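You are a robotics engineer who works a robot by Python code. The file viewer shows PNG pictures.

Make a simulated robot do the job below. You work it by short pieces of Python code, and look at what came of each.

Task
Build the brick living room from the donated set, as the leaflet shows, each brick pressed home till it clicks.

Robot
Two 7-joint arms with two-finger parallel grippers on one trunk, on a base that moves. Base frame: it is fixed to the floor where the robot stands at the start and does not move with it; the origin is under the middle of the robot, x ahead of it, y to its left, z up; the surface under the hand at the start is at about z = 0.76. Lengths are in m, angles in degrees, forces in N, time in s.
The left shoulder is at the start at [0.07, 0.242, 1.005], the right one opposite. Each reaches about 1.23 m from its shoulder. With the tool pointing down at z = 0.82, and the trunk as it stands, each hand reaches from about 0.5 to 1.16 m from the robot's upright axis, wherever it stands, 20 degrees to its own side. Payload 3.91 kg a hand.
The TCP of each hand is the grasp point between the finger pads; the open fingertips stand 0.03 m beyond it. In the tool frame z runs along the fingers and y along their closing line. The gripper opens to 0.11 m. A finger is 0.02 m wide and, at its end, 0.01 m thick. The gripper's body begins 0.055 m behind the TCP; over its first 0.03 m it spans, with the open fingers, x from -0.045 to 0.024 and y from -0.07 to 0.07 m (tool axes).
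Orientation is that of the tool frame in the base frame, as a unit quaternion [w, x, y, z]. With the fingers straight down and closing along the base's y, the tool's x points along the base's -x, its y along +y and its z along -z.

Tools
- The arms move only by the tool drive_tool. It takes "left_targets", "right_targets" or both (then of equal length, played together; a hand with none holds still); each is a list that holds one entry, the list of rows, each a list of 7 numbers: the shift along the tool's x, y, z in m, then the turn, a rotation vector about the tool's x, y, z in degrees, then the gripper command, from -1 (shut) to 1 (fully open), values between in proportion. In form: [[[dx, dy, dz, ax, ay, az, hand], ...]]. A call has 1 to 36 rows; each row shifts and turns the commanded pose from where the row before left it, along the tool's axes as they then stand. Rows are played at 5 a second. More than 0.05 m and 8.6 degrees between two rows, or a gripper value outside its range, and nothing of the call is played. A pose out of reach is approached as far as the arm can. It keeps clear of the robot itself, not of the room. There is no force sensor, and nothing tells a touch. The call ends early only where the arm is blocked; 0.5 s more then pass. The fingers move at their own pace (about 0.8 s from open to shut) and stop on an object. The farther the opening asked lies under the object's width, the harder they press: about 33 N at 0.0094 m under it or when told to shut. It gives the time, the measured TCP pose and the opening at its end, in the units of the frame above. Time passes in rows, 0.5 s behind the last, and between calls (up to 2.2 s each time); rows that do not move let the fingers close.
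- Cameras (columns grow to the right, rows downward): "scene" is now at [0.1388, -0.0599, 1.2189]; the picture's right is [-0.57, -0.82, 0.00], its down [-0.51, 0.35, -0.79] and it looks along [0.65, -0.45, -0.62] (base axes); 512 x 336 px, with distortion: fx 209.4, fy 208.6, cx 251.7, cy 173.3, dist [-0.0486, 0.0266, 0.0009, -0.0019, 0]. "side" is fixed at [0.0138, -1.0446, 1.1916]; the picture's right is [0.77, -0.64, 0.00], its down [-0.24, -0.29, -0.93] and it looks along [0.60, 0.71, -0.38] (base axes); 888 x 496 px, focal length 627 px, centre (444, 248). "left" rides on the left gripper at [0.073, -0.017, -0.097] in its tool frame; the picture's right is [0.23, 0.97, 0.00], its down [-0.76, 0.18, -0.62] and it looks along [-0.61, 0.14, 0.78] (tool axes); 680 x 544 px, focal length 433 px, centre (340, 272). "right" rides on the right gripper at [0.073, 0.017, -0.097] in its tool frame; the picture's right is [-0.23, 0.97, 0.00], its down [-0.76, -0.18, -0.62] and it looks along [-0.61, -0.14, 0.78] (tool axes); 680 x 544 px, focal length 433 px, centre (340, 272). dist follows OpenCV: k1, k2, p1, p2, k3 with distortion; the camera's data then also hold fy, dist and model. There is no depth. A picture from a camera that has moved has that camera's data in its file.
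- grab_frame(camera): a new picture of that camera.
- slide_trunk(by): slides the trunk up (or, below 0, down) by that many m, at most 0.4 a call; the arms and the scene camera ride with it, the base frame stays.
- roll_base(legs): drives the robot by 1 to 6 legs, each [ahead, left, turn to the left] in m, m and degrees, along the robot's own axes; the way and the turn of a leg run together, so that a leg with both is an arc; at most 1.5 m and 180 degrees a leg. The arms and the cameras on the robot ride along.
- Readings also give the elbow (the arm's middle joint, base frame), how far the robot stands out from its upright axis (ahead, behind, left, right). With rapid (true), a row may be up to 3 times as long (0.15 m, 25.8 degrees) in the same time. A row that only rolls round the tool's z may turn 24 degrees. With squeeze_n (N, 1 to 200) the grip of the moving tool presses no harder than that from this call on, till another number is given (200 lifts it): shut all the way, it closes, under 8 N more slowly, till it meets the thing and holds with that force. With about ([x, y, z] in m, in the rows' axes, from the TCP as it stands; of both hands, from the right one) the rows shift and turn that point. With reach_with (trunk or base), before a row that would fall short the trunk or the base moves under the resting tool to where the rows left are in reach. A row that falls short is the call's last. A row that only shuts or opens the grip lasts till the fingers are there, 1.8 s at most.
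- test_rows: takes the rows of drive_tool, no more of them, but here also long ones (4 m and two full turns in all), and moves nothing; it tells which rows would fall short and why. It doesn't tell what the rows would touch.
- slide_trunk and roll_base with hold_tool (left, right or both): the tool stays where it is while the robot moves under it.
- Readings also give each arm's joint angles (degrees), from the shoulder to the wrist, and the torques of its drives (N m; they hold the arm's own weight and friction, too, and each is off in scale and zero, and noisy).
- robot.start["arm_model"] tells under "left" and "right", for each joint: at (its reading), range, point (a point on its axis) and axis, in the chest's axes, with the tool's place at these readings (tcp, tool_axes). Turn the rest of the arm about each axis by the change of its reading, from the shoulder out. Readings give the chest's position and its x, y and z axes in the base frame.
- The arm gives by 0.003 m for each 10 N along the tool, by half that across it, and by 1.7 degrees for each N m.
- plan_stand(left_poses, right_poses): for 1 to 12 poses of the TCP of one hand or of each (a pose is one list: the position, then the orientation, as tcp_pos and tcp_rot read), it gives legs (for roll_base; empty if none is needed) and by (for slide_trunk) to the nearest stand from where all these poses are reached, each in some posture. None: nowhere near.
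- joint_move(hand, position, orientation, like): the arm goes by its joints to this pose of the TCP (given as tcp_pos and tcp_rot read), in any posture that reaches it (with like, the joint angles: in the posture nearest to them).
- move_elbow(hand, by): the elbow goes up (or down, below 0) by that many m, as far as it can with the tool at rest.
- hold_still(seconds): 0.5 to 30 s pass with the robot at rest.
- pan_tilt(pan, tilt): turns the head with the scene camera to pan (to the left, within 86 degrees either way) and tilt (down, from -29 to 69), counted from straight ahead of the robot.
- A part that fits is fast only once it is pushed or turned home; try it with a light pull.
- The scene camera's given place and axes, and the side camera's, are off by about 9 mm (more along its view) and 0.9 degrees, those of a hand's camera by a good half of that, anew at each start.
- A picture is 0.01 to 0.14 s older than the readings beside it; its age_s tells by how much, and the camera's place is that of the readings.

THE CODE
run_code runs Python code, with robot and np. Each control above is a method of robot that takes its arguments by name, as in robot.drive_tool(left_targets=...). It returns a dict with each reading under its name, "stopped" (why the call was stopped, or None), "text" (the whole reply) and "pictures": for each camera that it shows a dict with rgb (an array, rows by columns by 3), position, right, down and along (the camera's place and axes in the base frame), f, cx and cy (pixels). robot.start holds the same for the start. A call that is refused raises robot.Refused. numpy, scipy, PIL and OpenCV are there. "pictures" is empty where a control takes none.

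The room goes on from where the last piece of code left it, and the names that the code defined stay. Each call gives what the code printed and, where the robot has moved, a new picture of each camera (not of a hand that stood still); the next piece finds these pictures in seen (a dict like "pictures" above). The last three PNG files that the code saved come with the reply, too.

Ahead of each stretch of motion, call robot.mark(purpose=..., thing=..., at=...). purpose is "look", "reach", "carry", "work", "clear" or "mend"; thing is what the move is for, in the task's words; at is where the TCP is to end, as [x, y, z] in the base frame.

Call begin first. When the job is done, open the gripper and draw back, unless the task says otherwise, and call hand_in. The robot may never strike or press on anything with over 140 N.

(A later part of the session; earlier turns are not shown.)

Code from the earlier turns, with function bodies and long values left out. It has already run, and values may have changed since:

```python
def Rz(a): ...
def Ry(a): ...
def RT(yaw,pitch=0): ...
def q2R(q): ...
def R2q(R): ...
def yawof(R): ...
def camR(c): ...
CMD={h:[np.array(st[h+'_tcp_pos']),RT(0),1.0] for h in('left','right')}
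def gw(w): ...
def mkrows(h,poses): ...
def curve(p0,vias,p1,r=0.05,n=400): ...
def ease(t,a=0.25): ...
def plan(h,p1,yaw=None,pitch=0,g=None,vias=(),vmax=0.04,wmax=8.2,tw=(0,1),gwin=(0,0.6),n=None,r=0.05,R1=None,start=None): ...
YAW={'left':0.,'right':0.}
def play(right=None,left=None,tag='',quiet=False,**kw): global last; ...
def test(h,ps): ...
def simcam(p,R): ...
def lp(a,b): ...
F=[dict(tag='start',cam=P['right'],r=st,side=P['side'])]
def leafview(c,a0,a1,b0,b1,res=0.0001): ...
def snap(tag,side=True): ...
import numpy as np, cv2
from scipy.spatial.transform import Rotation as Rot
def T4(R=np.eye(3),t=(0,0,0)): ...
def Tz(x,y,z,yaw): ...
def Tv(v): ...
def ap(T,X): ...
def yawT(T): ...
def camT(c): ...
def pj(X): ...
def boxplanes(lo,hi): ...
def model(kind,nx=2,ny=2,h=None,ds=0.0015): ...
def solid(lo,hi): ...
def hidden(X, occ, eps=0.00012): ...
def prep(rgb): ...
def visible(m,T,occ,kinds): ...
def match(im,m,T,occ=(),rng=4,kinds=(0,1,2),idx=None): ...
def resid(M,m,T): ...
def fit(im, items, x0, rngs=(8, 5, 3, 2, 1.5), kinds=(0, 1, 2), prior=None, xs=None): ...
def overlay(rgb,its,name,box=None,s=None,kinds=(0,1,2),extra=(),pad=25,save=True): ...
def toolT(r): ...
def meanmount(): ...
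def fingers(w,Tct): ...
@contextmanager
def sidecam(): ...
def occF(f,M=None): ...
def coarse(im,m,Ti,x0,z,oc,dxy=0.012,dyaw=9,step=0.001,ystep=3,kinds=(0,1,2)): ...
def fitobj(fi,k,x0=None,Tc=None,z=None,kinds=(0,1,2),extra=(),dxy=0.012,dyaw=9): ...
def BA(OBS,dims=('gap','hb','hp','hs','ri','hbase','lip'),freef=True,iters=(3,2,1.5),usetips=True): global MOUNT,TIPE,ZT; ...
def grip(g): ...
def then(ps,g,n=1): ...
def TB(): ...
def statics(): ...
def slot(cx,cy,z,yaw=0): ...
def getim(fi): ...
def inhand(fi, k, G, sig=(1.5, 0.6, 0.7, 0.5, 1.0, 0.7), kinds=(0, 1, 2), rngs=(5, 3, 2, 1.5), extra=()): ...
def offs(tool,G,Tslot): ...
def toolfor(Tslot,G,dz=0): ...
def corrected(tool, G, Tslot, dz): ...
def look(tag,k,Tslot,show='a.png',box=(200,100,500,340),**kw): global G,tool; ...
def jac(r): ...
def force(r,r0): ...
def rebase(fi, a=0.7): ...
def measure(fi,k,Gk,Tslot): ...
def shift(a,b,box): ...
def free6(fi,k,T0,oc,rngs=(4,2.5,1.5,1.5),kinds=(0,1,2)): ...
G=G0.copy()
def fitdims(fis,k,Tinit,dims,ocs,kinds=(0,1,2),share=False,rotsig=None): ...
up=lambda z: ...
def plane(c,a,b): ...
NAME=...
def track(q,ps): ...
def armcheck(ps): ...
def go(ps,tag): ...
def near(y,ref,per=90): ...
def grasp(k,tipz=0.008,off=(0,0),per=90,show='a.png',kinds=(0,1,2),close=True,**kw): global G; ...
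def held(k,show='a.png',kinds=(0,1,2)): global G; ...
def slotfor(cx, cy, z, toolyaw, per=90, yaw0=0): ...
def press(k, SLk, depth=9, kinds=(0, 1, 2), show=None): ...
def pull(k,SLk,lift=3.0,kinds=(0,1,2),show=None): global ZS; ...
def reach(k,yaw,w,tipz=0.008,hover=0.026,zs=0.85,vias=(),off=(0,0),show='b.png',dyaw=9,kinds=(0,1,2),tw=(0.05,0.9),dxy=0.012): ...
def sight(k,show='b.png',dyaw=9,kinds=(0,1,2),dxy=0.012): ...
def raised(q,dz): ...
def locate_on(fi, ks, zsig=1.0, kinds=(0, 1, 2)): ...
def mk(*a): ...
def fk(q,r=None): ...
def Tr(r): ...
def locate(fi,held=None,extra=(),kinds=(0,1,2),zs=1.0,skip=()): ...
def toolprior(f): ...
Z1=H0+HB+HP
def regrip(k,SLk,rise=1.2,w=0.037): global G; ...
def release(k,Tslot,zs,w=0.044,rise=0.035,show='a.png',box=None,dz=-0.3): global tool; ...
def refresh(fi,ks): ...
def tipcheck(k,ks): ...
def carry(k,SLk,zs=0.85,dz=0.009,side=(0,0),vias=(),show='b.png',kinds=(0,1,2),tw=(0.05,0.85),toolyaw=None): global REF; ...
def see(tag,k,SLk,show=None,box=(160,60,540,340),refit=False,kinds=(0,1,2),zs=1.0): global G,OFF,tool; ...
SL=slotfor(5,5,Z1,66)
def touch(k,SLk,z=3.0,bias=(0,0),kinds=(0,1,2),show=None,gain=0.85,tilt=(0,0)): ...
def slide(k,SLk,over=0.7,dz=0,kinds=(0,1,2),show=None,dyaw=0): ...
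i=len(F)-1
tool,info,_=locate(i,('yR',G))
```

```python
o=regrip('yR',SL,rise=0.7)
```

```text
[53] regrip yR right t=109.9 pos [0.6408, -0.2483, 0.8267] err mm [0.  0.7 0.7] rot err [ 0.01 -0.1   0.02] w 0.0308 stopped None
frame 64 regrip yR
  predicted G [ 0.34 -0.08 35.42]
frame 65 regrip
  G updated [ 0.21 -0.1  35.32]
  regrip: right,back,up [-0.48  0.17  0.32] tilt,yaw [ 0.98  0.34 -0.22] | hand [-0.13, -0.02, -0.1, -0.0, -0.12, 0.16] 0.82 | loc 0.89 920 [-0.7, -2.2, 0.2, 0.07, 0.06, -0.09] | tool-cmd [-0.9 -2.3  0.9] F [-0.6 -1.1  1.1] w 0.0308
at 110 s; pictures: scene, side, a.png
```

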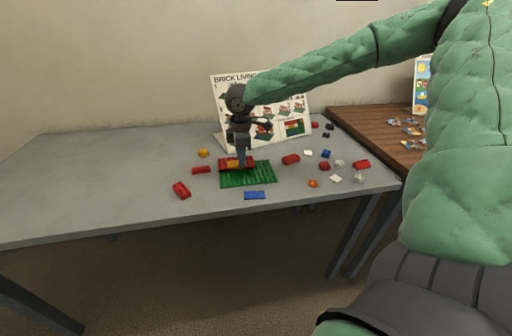

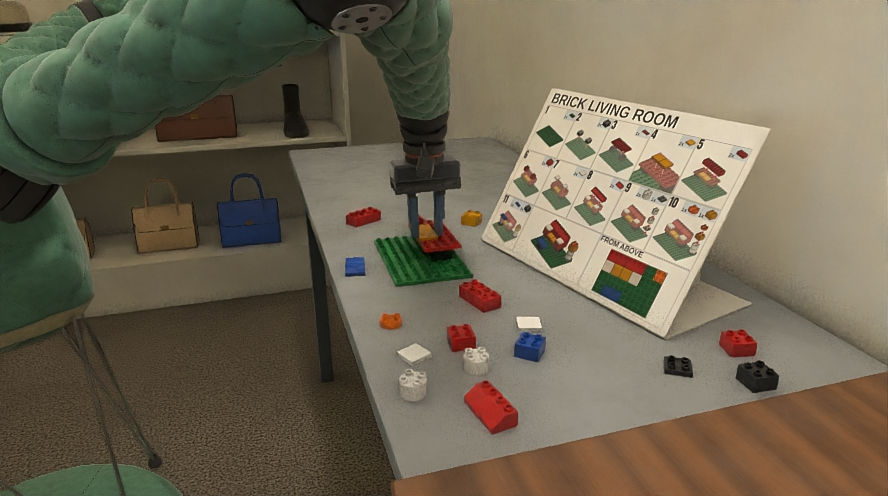

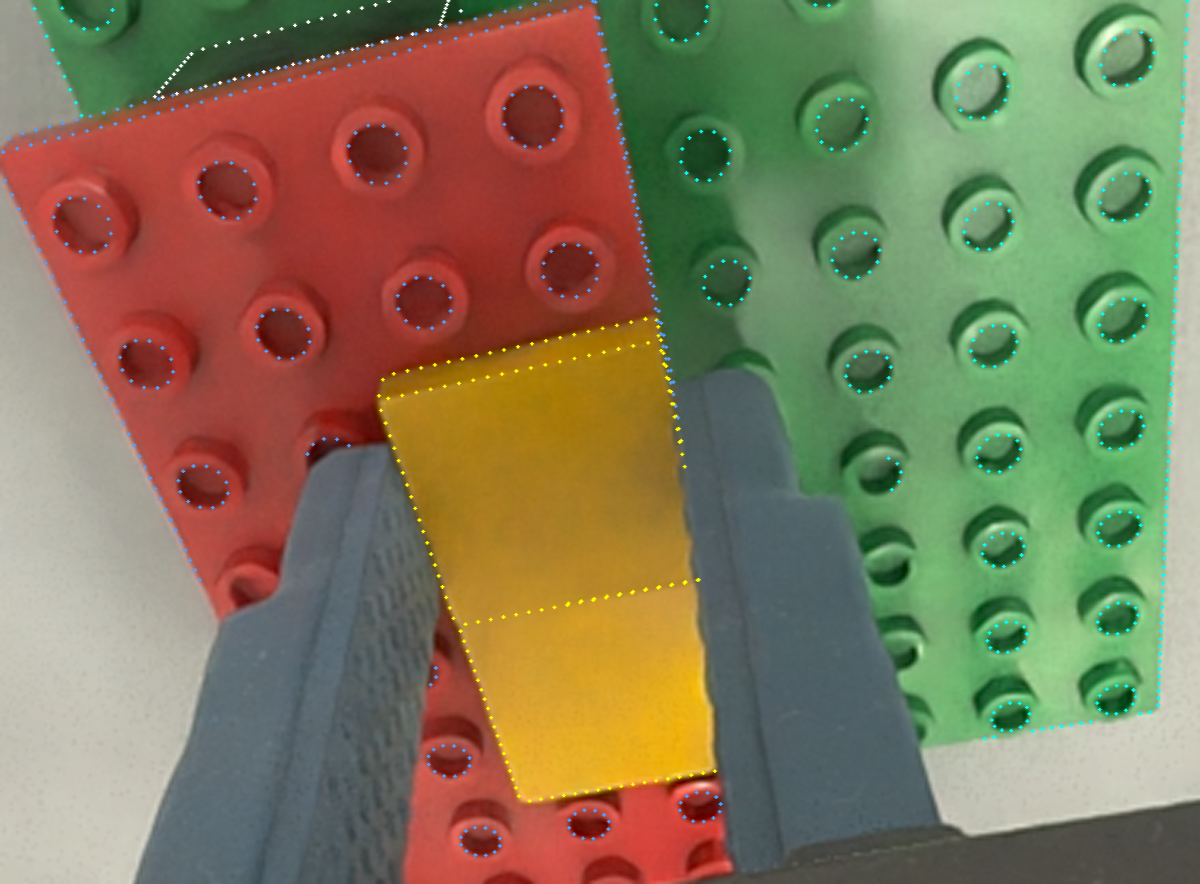

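```python
def press(k,SLk,depth=9,kinds=(0,1,2),show=None,tilt=(0,0)):
    p0,R,g=CMD['right'];zt=tool[2,3]-OFF[2]*1e-3-0.0005-depth*1e-3;h=p0[2]-zt;n=max(2,int(np.ceil(h/0.003)))
    rv=TB()[:3,:3]@np.array([*tilt,0.]);arm=tool[:3,3]-(tool@G)[:3,3];ps=[]
    for s in np.arange(1,n+1)/n:
        Q=Rot.from_rotvec(rv*min(1,2*s),degrees=True).as_matrix();ps.append((p0-[0,0,h*s]+Q@arm-arm,Q@R,g))
    robot.mark(purpose='work',thing='press '+NAME[k]+' home',at=[p0[0],p0[1],tool[2,3]-OFF[2]*1e-3])
    play(ps,tag='press '+k,quiet=True);return see('press',k,SLk,show,kinds=kinds)
z0=tool[2,3];o=press('yR',SL,9.5,tilt=(-0.6,0));print('hand sank',(z0-tool[2,3])*1e3)
if o[2]<0.2:ok=pull('yR',SL,lift=2.5)
```

```text
frame 66 press
  press: right,back,up [-0.53  0.27 -0.91] tilt,yaw [ 0.67  0.32 -0.2 ] | hand [0.08, -0.01, -0.0, -0.01, 0.01, -0.07] 0.87 | loc 0.92 922 [-0.5, -1.3, -0.5, 0.0, 0.03, -0.05] | tool-cmd [-0.9 -2.2  9.1] F [  2.9   0.6 -21.5] w 0.0306
hand sank 1.228283591779289
frame 67 pull
  G updated [-0.28 -0.04 35.13]
  pull: right,back,up [-1.    0.22 -0.68] tilt,yaw [ 0.67  3.31 -0.  ] | hand [-0.48, 0.06, -0.2, 0.01, -2.97, -0.16] 0.88 | loc 0.9 912 [-1.4, -1.7, -2.4, -0.16, -0.3, -0.02] | tool-cmd [-0.9 -2.2 -2.2] F [-0.6 -0.3  2.4] w 0.0306
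  hand rose 2.4 brick left its seat by 0.22 HOLDS
at 113 s; pictures: scene, side
```

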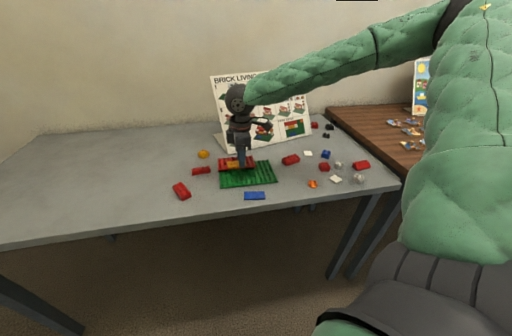

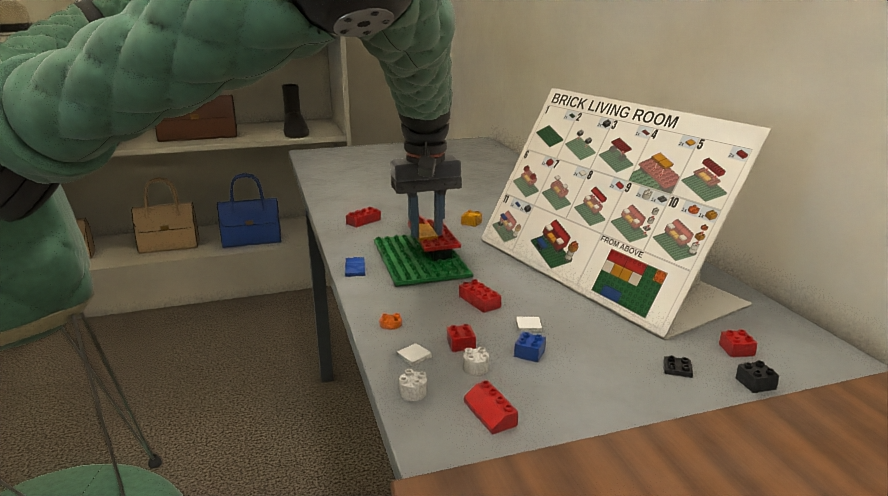

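```python
print([shift(66,67,b) for b in[(170,60,350,165),(400,20,540,160),(285,165,375,200)]])
release('yR',SL,ZS,w=0.038,rise=0.028,dz=0.2)
reach('r4L',4.9,0.048,tipz=0.009,hover=0.024,zs=0.85)
```

```text
[[-0.01, -0.11], [0.1, 0.09], [0.27, -0.08]]
frame 68 released yR
  loc {'med': 0.29, 'inl': 0.89, 'n': 1306, 'dpri': [-0.2, -1.2, 0.0, 0.16, 0.12, 0.02]}
  base [   0.6189   -0.2594 -114.2425]
  placed yR off its seat [ 0.08 -0.06  0.02  0.24] {'med': 0.29, 'inl': 0.97, 'n': 120}
[57] hover r4L right t=118.2 pos [0.6503, -0.0361, 0.8237] err mm [0.1 0.6 1.5] rot err [-0.   -0.   -0.31] w 0.0477 stopped None
   elbow [0.4376, -0.423, 1.2628] pred [ 0.44 -0.4   1.28] q [-51.9, 143.7, 45.2, 120.9, 108.1, -59.2, 63.0]
frame 69 hover r4L
   r4L [ 0.6498 -0.0362  4.8867] moved [-0.4  0.5  0. ] {'med': 0.28, 'inl': 0.84, 'n': 306}
at 118 s; pictures: scene, right, side, a.png, b.png
```

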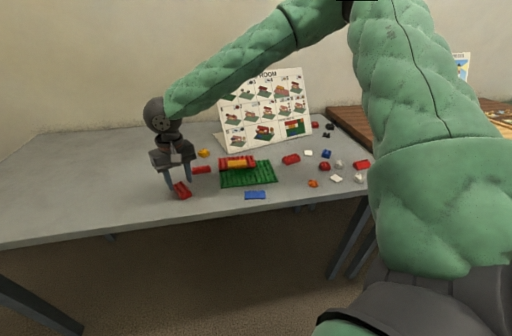

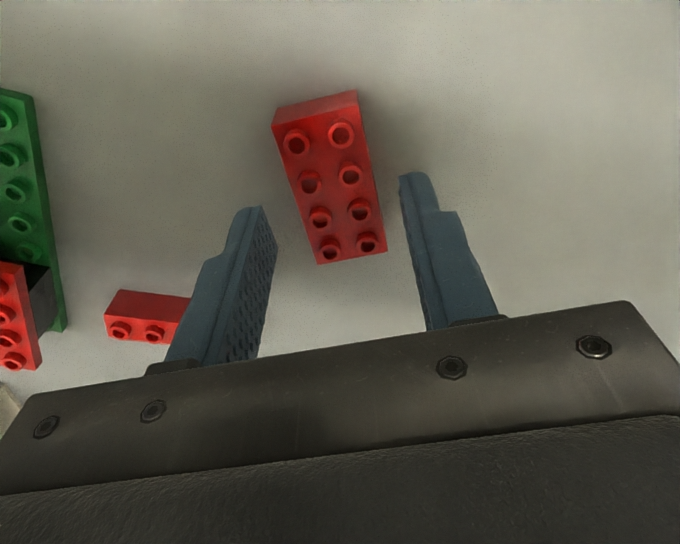

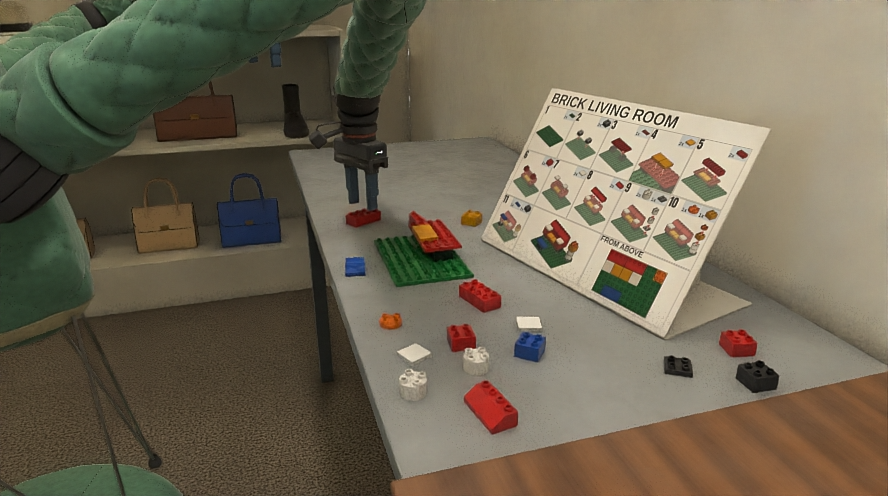

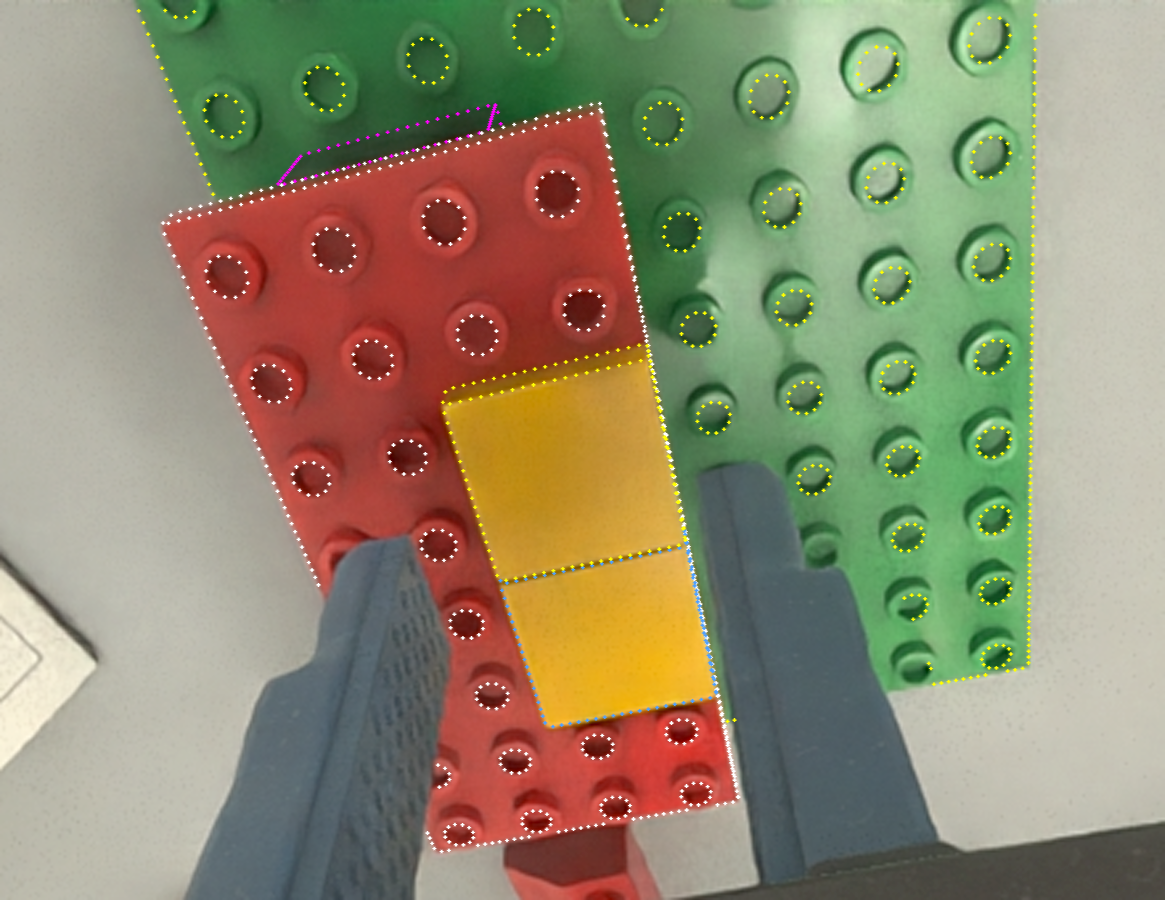

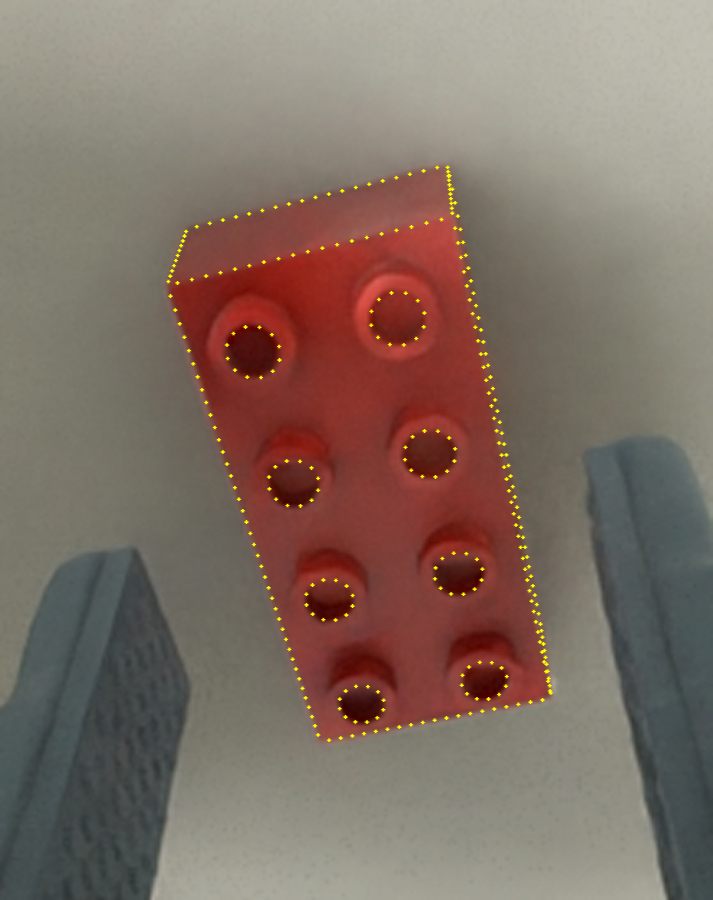

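```python
locate_on(69,['r4L'])
grasp('r4L',tipz=0.0095,per=180)
SL=slotfor(2,7,Z1,66,per=180);carry('r4L',SL,zs=0.865,toolyaw=66,side=(0,0.6),dz=0.0095)
```

```text
height check [-0.41  0.54 -0.3 ] {'med': 0.26, 'inl': 0.84, 'n': 306} fingertips above table 33.58
[58] grasp r4L right t=120.1 pos [0.6489, -0.0358, 0.7986] err mm [-0.7  0.6  0.3] rot err [-0.35  0.1  -0.14] w 0.0304 stopped None
frame 70 grasp r4L
  on table [ 0.6498 -0.0364  4.2186] [-0.36  0.08 39.27] {'med': 0.18, 'inl': 0.9, 'n': 242}
  inhand [-0.39  0.06 39.3 ] rot -0.49 {'med': 0.19, 'inl': 0.9, 'n': 242, 'd': [-0.02, -0.02, 0.03, 0.03, -0.02, 0.0]}
[59] carry r4L right t=124.2 pos [0.6874, -0.222, 0.8389] err mm [-2.  -0.6 -1.1] rot err [ 0.29  0.19 -0.17] w 0.0304 stopped None
   elbow [0.3406, -0.5509, 1.2005] pred [ 0.35 -0.55  1.18] q [-49.4, 125.6, 42.2, 115.5, 105.6, -69.1, -17.7]
frame 71 over slot
  G updated [-0.45  0.07 39.35]
  over slot: right,back,up [ 2.79 -0.19  9.78] tilt,yaw [-0.4   0.41 -0.18] | hand [-0.06, 0.01, 0.06, 0.06, -0.06, 0.03] 0.88 | loc 0.9 616 [-0.7, -1.3, 0.3, 0.18, 0.1, -0.02] | tool-cmd [-1.7 -2.5  0.3] F [0. 0. 0.] w 0.0304
at 124 s; pictures: scene, right, side, a.png, b.png
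```

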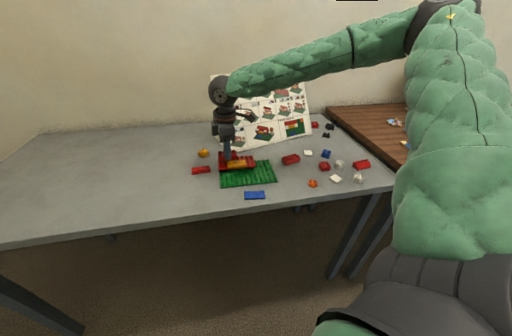

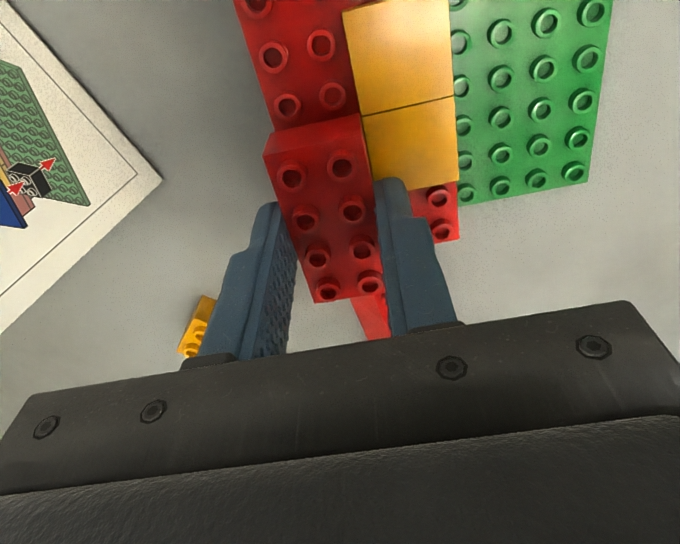

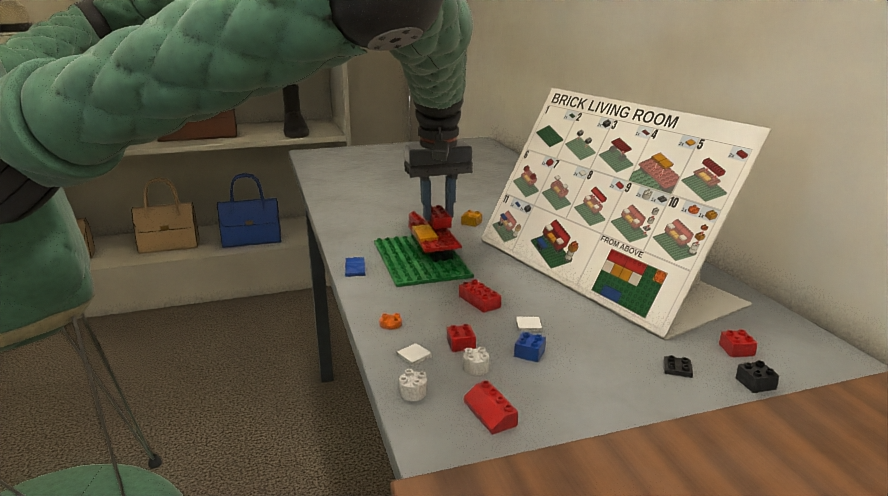

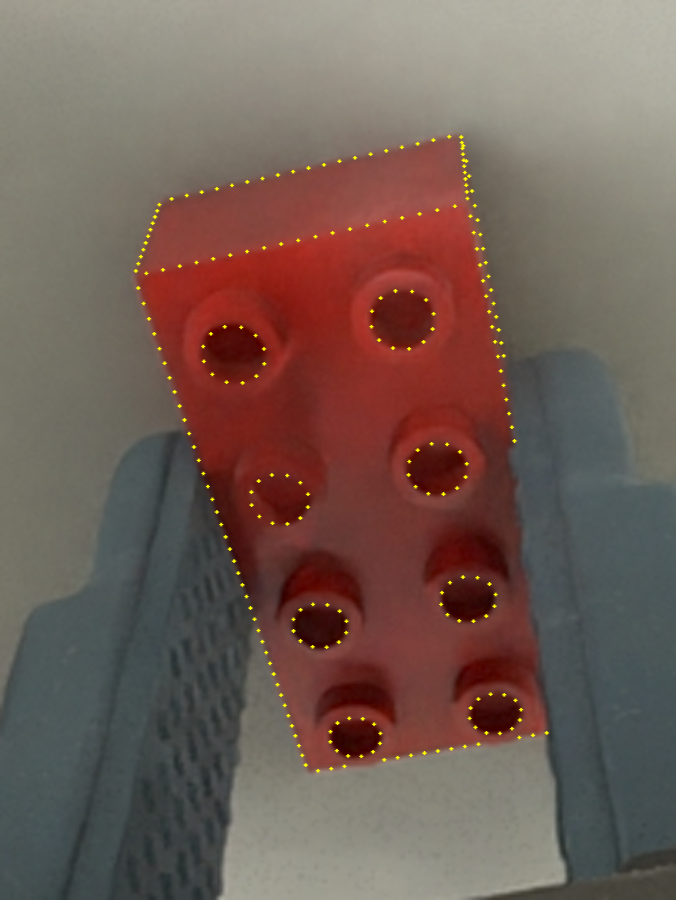

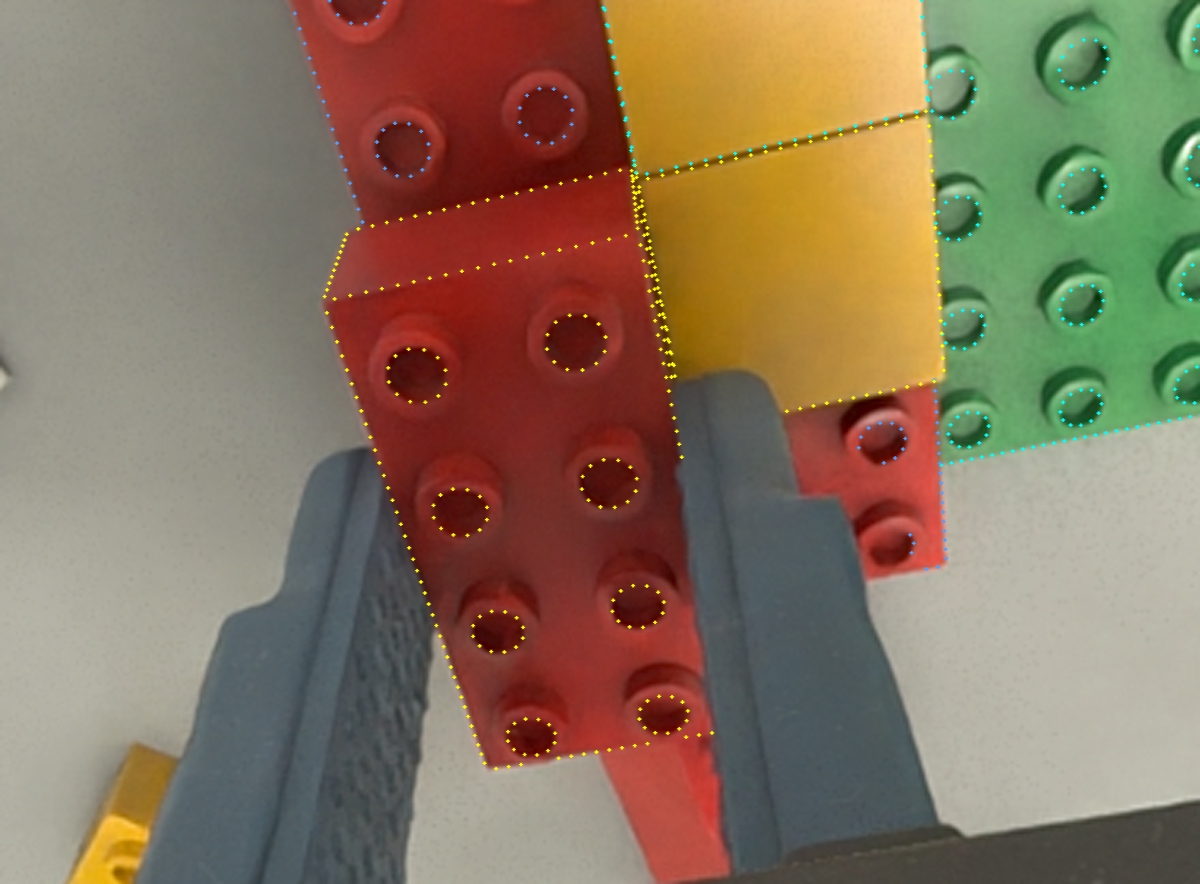

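```python
def settle(k,SLk,kinds=(0,1,2),ztop=4.3,n=3):
    for j in range(n):
        o=OFF;r=np.linalg.norm(o[:2])
        if r<0.4 or (r<0.62 and o[2]<ztop-0.7):return True
        if o[2]>ztop+1.2:print('  too high: stop');return False
        load=(tool[2,3]-CMD['right'][0][2])*1e3-ZERR
        slide(k,SLk,over=0.6 if r<1.2 else 0.5,dz=float(np.clip(load-1.2,-0.8,0.6)),kinds=kinds)
    o=OFF;r=np.linalg.norm(o[:2]);return r<0.4 or (r<0.62 and o[2]<ztop-0.7)
def insert(k,SLk,depth=10,bias=(0,0),tilt=(0,0),kinds=(0,1,2),zhome=0.6,lift=2.8):
    global ZERR
    ZERR=(tool[2,3]-CMD['right'][0][2])*1e3
    touch(k,SLk,z=3.0,bias=bias,tilt=tilt,kinds=kinds)
    if not settle(k,SLk,kinds):print('  NOT SETTLED');return False
    o=press(k,SLk,depth,kinds=kinds)
    if o[2]>zhome:print('  NOT HOME');return False
    return pull(k,SLk,lift=lift,kinds=kinds)
ok=insert('r4L',SL,depth=12,bias=(0,0.3),tilt=(0.15,-0.25))
```

```text
frame 72 touch
  touch: right,back,up [-0.17 -0.08  3.83] tilt,yaw [-0.09 -0.22 -0.29] | hand [-0.01, 0.02, -0.02, 0.01, -0.14, -0.02] 0.84 | loc 0.92 552 [-0.7, -0.8, 0.2, 0.04, 0.11, -0.25] | tool-cmd [-1.6 -1.2  1.2] F [-0.4 -0.4  0.8] w 0.0304
frame 73 press
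  press: right,back,up [-0.16  0.06 -0.16] tilt,yaw [ 0.11 -0.11 -0.22] | hand [0.12, 0.1, -0.19, -0.11, -0.11, -0.02] 0.78 | loc 0.91 553 [-1.9, -0.6, 0.1, 0.04, -0.04, -0.21] | tool-cmd [-1.7 -1.3 12.3] F [  1.6   3.5 -26. ] w 0.0303
frame 74 pull
  pull: right,back,up [-0.17  0.05 -0.12] tilt,yaw [ 0.07 -0.1  -0.23] | hand [0.09, 0.12, -0.18, -0.17, -0.1, -0.0] 0.8 | loc 0.91 553 [-0.7, -1.1, -3.5, 0.01, -0.05, -0.1] | tool-cmd [-1.7 -1.3 -2.5] F [-1.1  0.1  1.9] w 0.0303
  hand rose 3.5 brick left its seat by 0.04 HOLDS
at 129 s; pictures: scene, right, side
```

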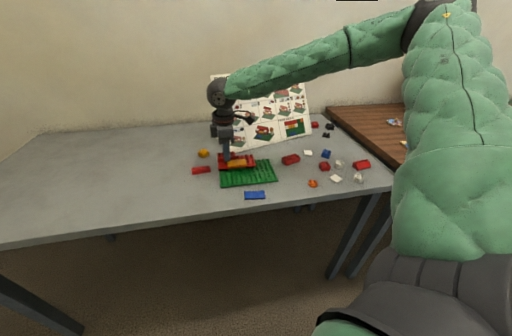

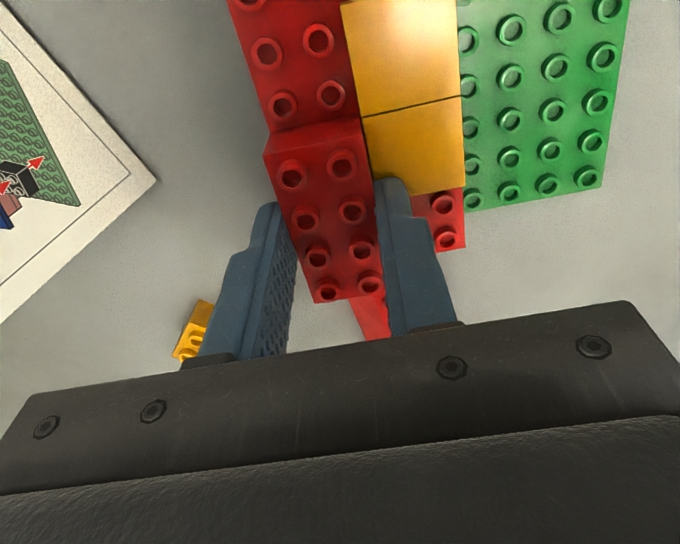

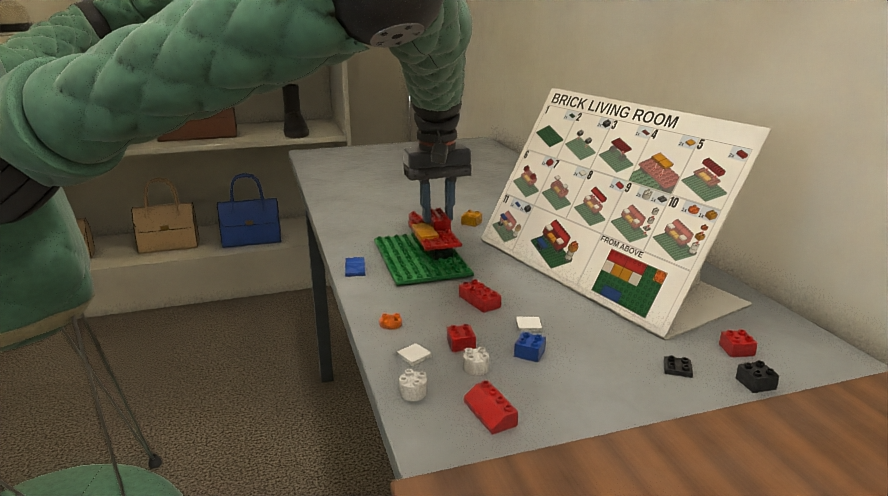

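```python
release('r4L',SL,ZS,w=0.042,rise=0.03)
reach('r4R',83,0.048,tipz=0.0095,hover=0.024,zs=0.86)
```

```text
frame 75 released r4L
  loc {'med': 0.25, 'inl': 0.88, 'n': 868, 'dpri': [-0.7, -1.3, -0.0, 0.07, 0.05, -0.18]}
  base [   0.6194   -0.2584 -114.223 ]
  placed r4L off its seat [ 0.01  0.1   0.18 -0.08] {'med': 0.31, 'inl': 0.82, 'n': 306}
[64] hover r4R right t=133.4 pos [0.5878, -0.4393, 0.8234] err mm [-0.2  0.1  0.7] rot err [0.02 0.32 0.03] w 0.0483 stopped None
   elbow [0.1364, -0.6644, 1.0466] pred [ 0.14 -0.66  1.05] q [-34.9, 95.7, 33.5, 118.0, 93.3, -86.4, -52.1]
frame 76 hover r4R
   r4R [ 0.5881 -0.4399 82.9739] moved [ 0.1 -0.5 -0.1] {'med': 0.25, 'inl': 0.91, 'n': 306}
at 133 s; pictures: scene, right, side, a.png, b.png
```

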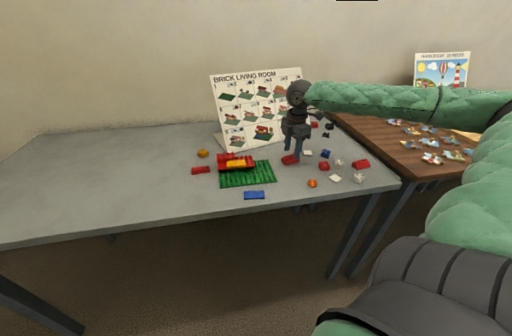

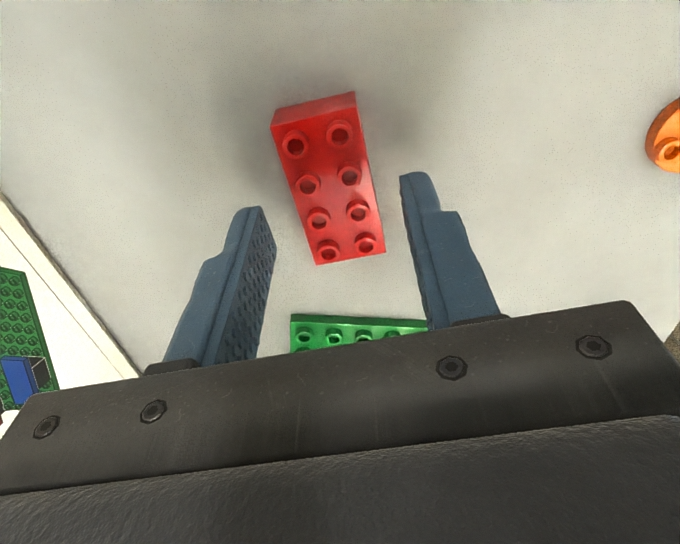

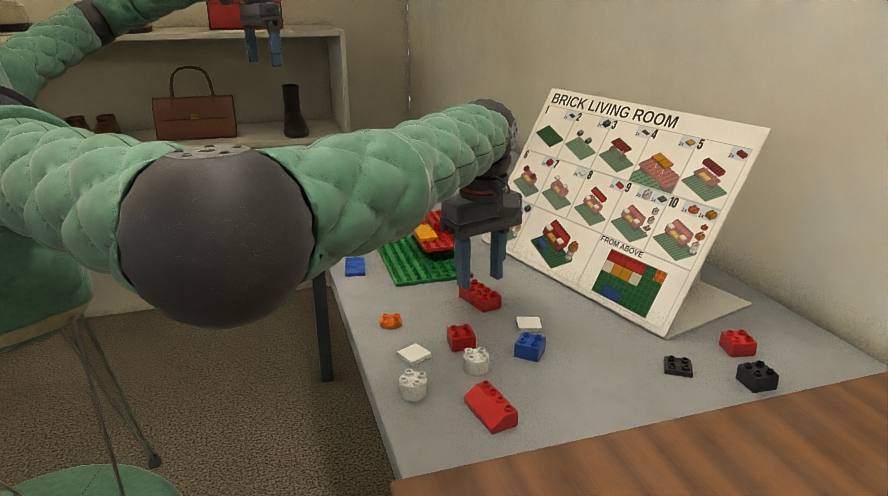

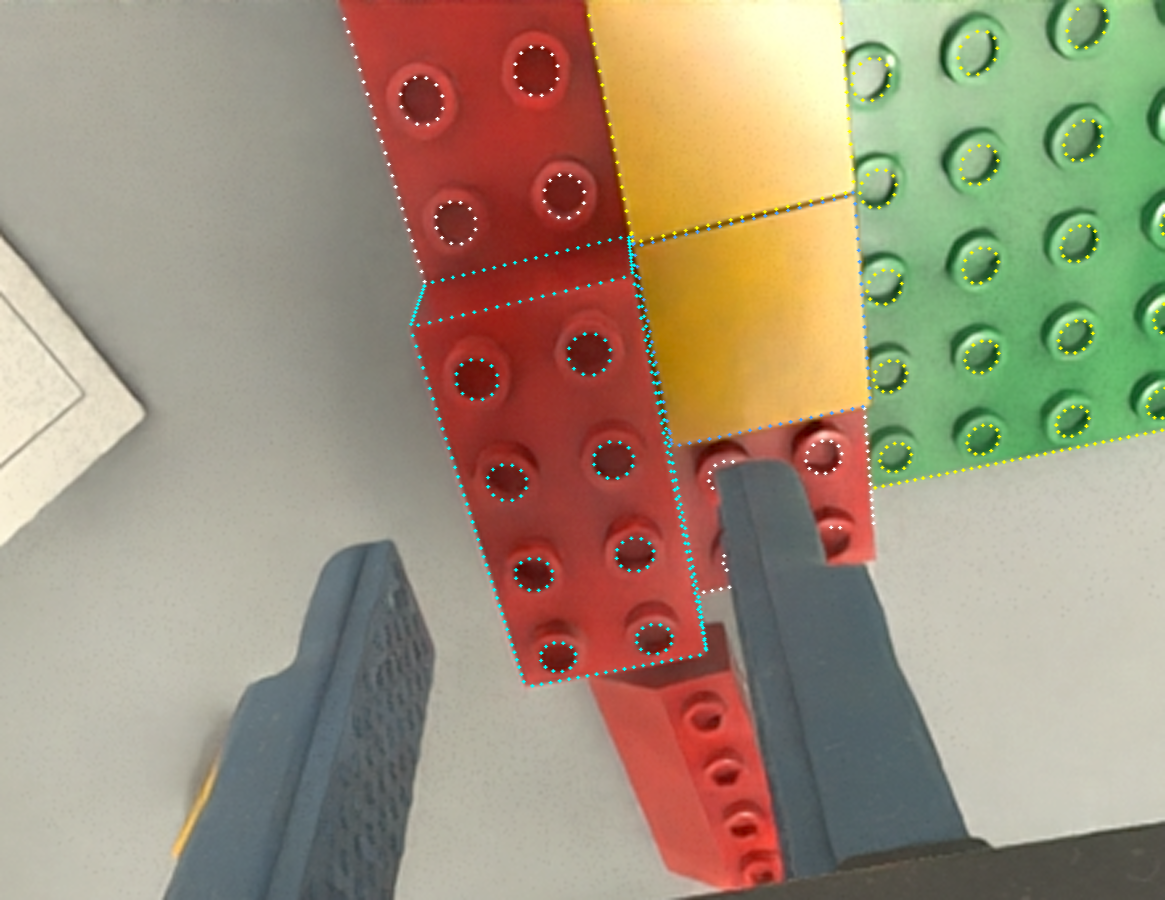

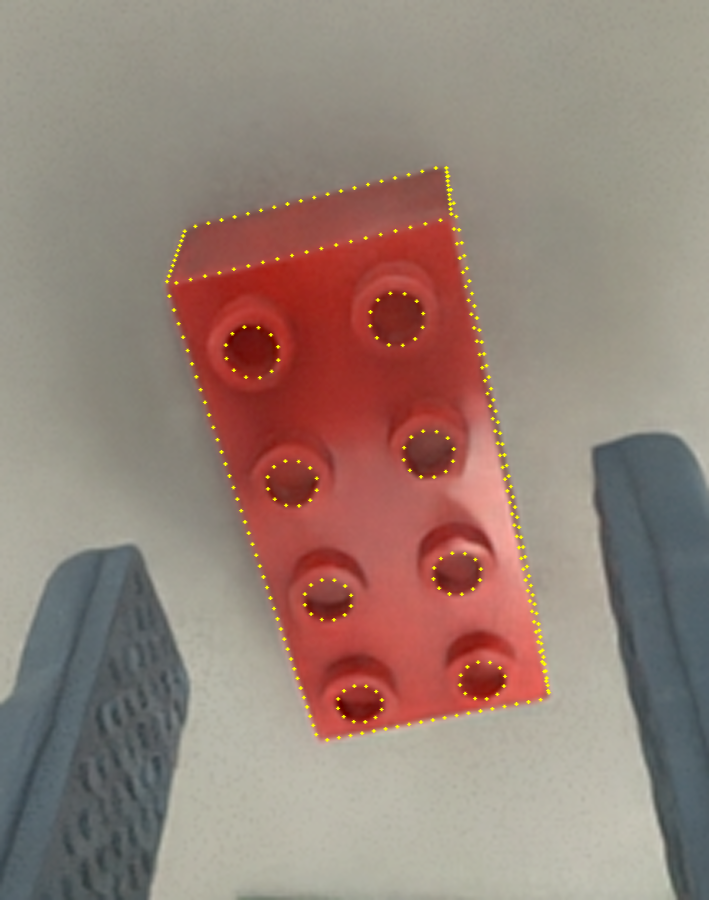

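```python
locate_on(76,['r4R'])
grasp('r4R',tipz=0.0095,per=180)
SL=slotfor(6,7,Z1,66,per=180);carry('r4R',SL,zs=0.862,toolyaw=66,side=(5,1.0),dz=0.0100)
```

```text
height check [0.31 0.34 0.2 ] {'med': 0.26, 'inl': 0.92, 'n': 306} fingertips above table 34.12
[65] grasp r4R right t=135.5 pos [0.5862, -0.4406, 0.7991] err mm [-2.1 -1.   0.8] rot err [-0.16  0.01  0.04] w 0.03 stopped None
frame 77 grasp r4R
  on table [ 0.5872 -0.4397 83.0738] [-0.95 -0.06 40.07] {'med': 0.35, 'inl': 0.88, 'n': 241}
  inhand [-0.67 -0.01 39.6 ] rot 0.03 {'med': 0.25, 'inl': 0.87, 'n': 240, 'd': [0.28, 0.05, -0.48, 0.17, -0.0, 0.01]}
[66] carry r4R right t=138.3 pos [0.6612, -0.2853, 0.841] err mm [-0.5 -1.6  0.2] rot err [0.03 0.16 0.01] w 0.03 stopped None
   elbow [0.2821, -0.5919, 1.1783] pred [ 0.29 -0.58  1.18] q [-45.6, 118.1, 39.2, 117.3, 102.9, -72.6, -21.4]
frame 78 over slot
  G updated [-0.62 -0.01 39.5 ]
  over slot: right,back,up [ 6.92  0.17 10.23] tilt,yaw [-0.09  0.03 -0.02] | hand [0.05, 0.0, -0.1, 0.06, -0.04, -0.02] 0.87 | loc 0.89 942 [-0.6, -0.3, 0.1, 0.01, 0.22, -0.03] | tool-cmd [-1.3 -1.4  0.1] F [0. 0. 0.] w 0.03
at 138 s; pictures: scene, right, side, a.png, b.png
```

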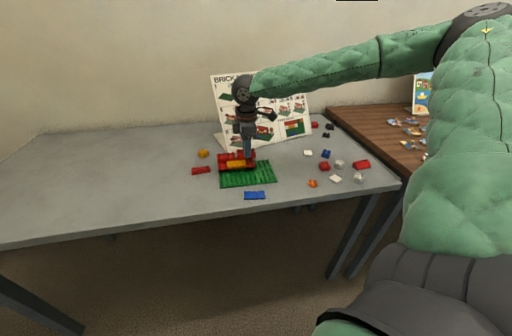

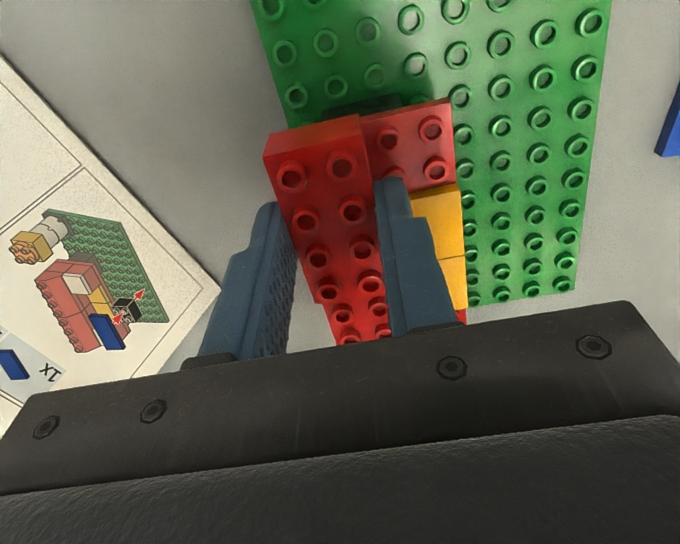

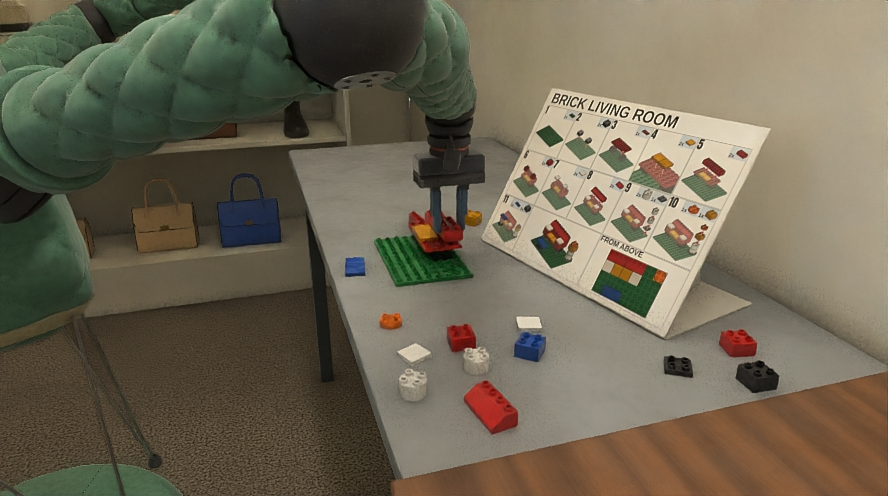

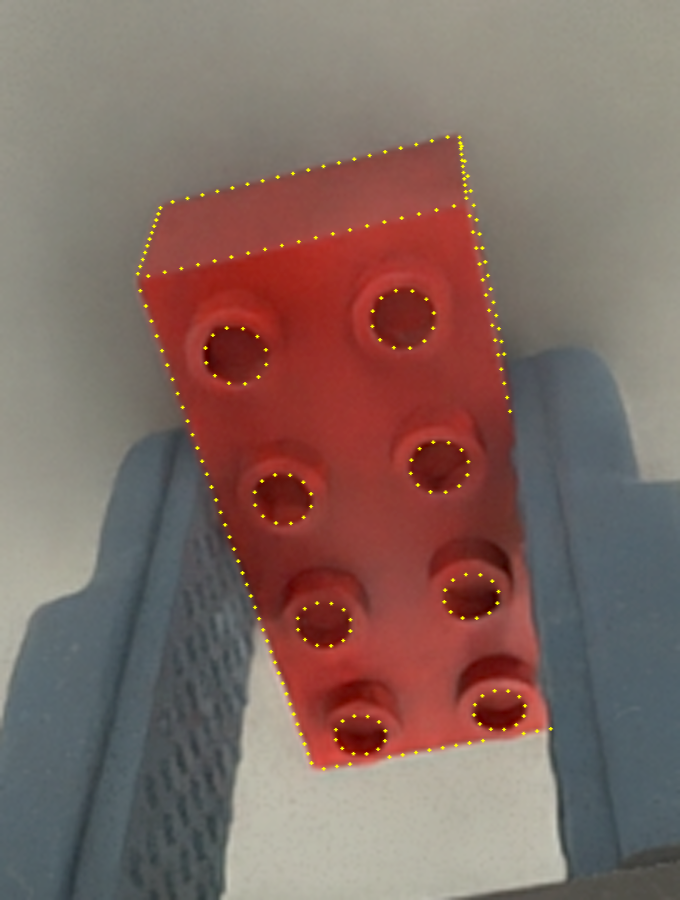

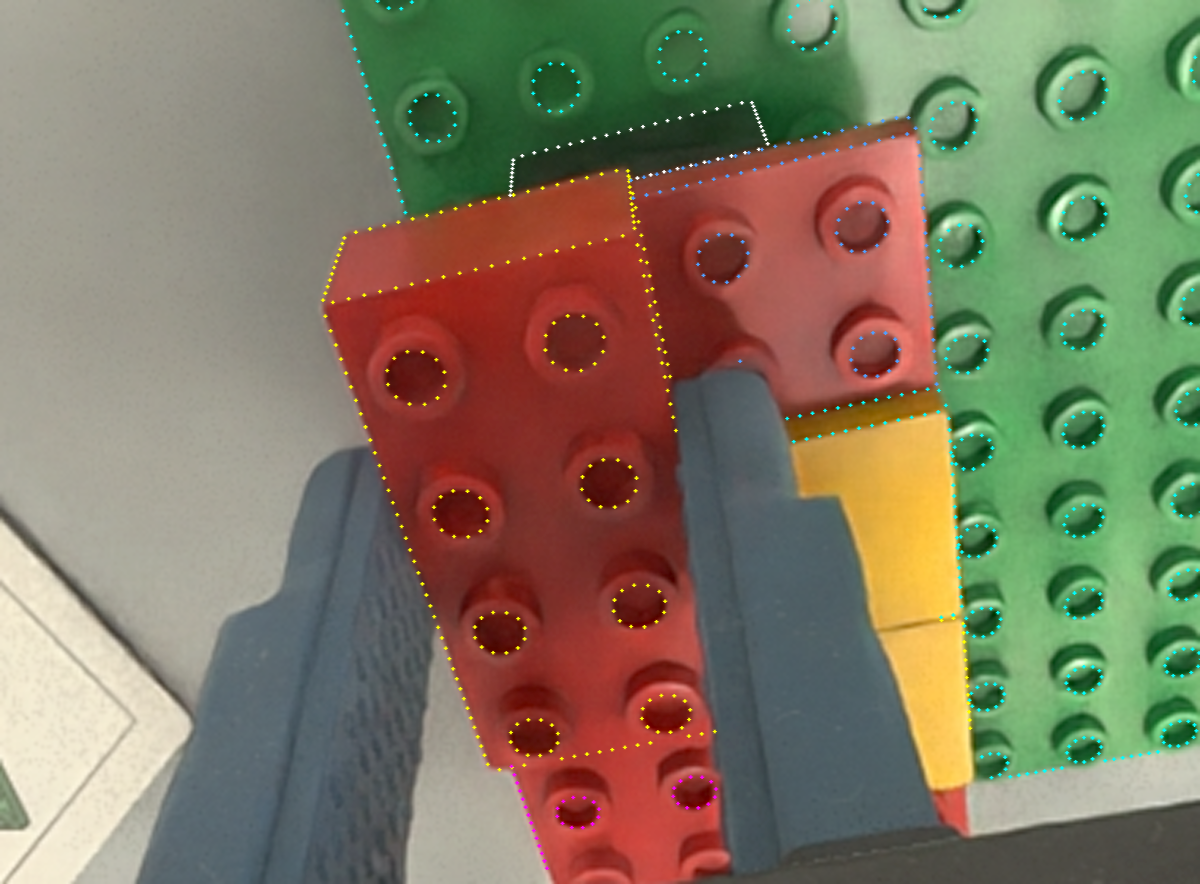

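```python
def touch(k,SLk,z=3.0,bias=(0,0),kinds=(0,1,2),show=None,gain=0.85,tilt=(0,0)):
    p,y=corrected(tool,G,SLk,z*1e-3);Bb=TB()[:3,:3];p=p+Bb@np.array([*bias,0])*1e-3;p0,Ra,g=CMD['right'];y0=YAW['right'];h=p0[2]-p[2]
    d=p[:2]-p0[:2];n=np.linalg.norm(d);p[:2]-=d/n*(1-gain)*min(n,0.002)
    rv=Bb@np.array([*tilt,0.]);arm=tool[:3,3]-(tool@G)[:3,3]
    robot.mark(purpose='carry',thing=NAME[k],at=p.tolist());ps=[]
    for a,b in(((0.6,0.15),(1,0.4),(1,0.62),(1,0.8),(1,0.92),(1,1)) if n<0.003 else ((0.35,0.05),(0.75,0.15),(0.95,0.3),(1,0.48),(1,0.66),(1,0.82),(1,0.93),(1,1))):
        Q=Rot.from_rotvec(rv*a,degrees=True).as_matrix()
        ps.append((np.r_[p0[:2]+(p[:2]-p0[:2])*a,p0[2]-h*b]+Q@arm-arm,Q@Rz((y-y0)*a)@Ra,g))
    play(ps,tag='touch '+k,quiet=True);return see('touch',k,SLk,show,kinds=kinds)
ok=insert('r4R',SL,depth=12,bias=(0,0.3))
```

```text
frame 79 touch
  touch: right,back,up [ 0.06 -0.18  4.23] tilt,yaw [0.  0.1 0. ] | hand [-0.01, -0.0, -0.07, 0.1, -0.05, 0.02] 0.84 | loc 0.89 965 [0.1, -0.3, 0.9, 0.01, 0.13, -0.04] | tool-cmd [-1.6 -0.9  1.4] F [-0.6 -0.3  0.2] w 0.03
frame 80 press
  press: right,back,up [-0.26  0.04 -0.27] tilt,yaw [0.09 0.08 0.02] | hand [-0.05, -0.04, -0.02, 0.1, -0.07, 0.01] 0.85 | loc 0.87 981 [0.1, -0.0, -0.2, -0.02, 0.08, -0.0] | tool-cmd [-1.3 -0.7 12.2] F [  3.2   4.9 -28.6] w 0.03
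frame 81 pull
  pull: right,back,up [-0.24  0.06 -0.17] tilt,yaw [0.01 0.07 0.04] | hand [0.01, -0.05, -0.01, 0.12, 0.01, 0.08] 0.83 | loc 0.88 981 [-0.3, 0.5, -2.5, 0.09, 0.14, 0.01] | tool-cmd [-1.2 -0.7 -2.4] F [-0.4 -0.5  2.6] w 0.03
  hand rose 2.6 brick left its seat by 0.09 HOLDS
at 143 s; pictures: scene, right, side
```

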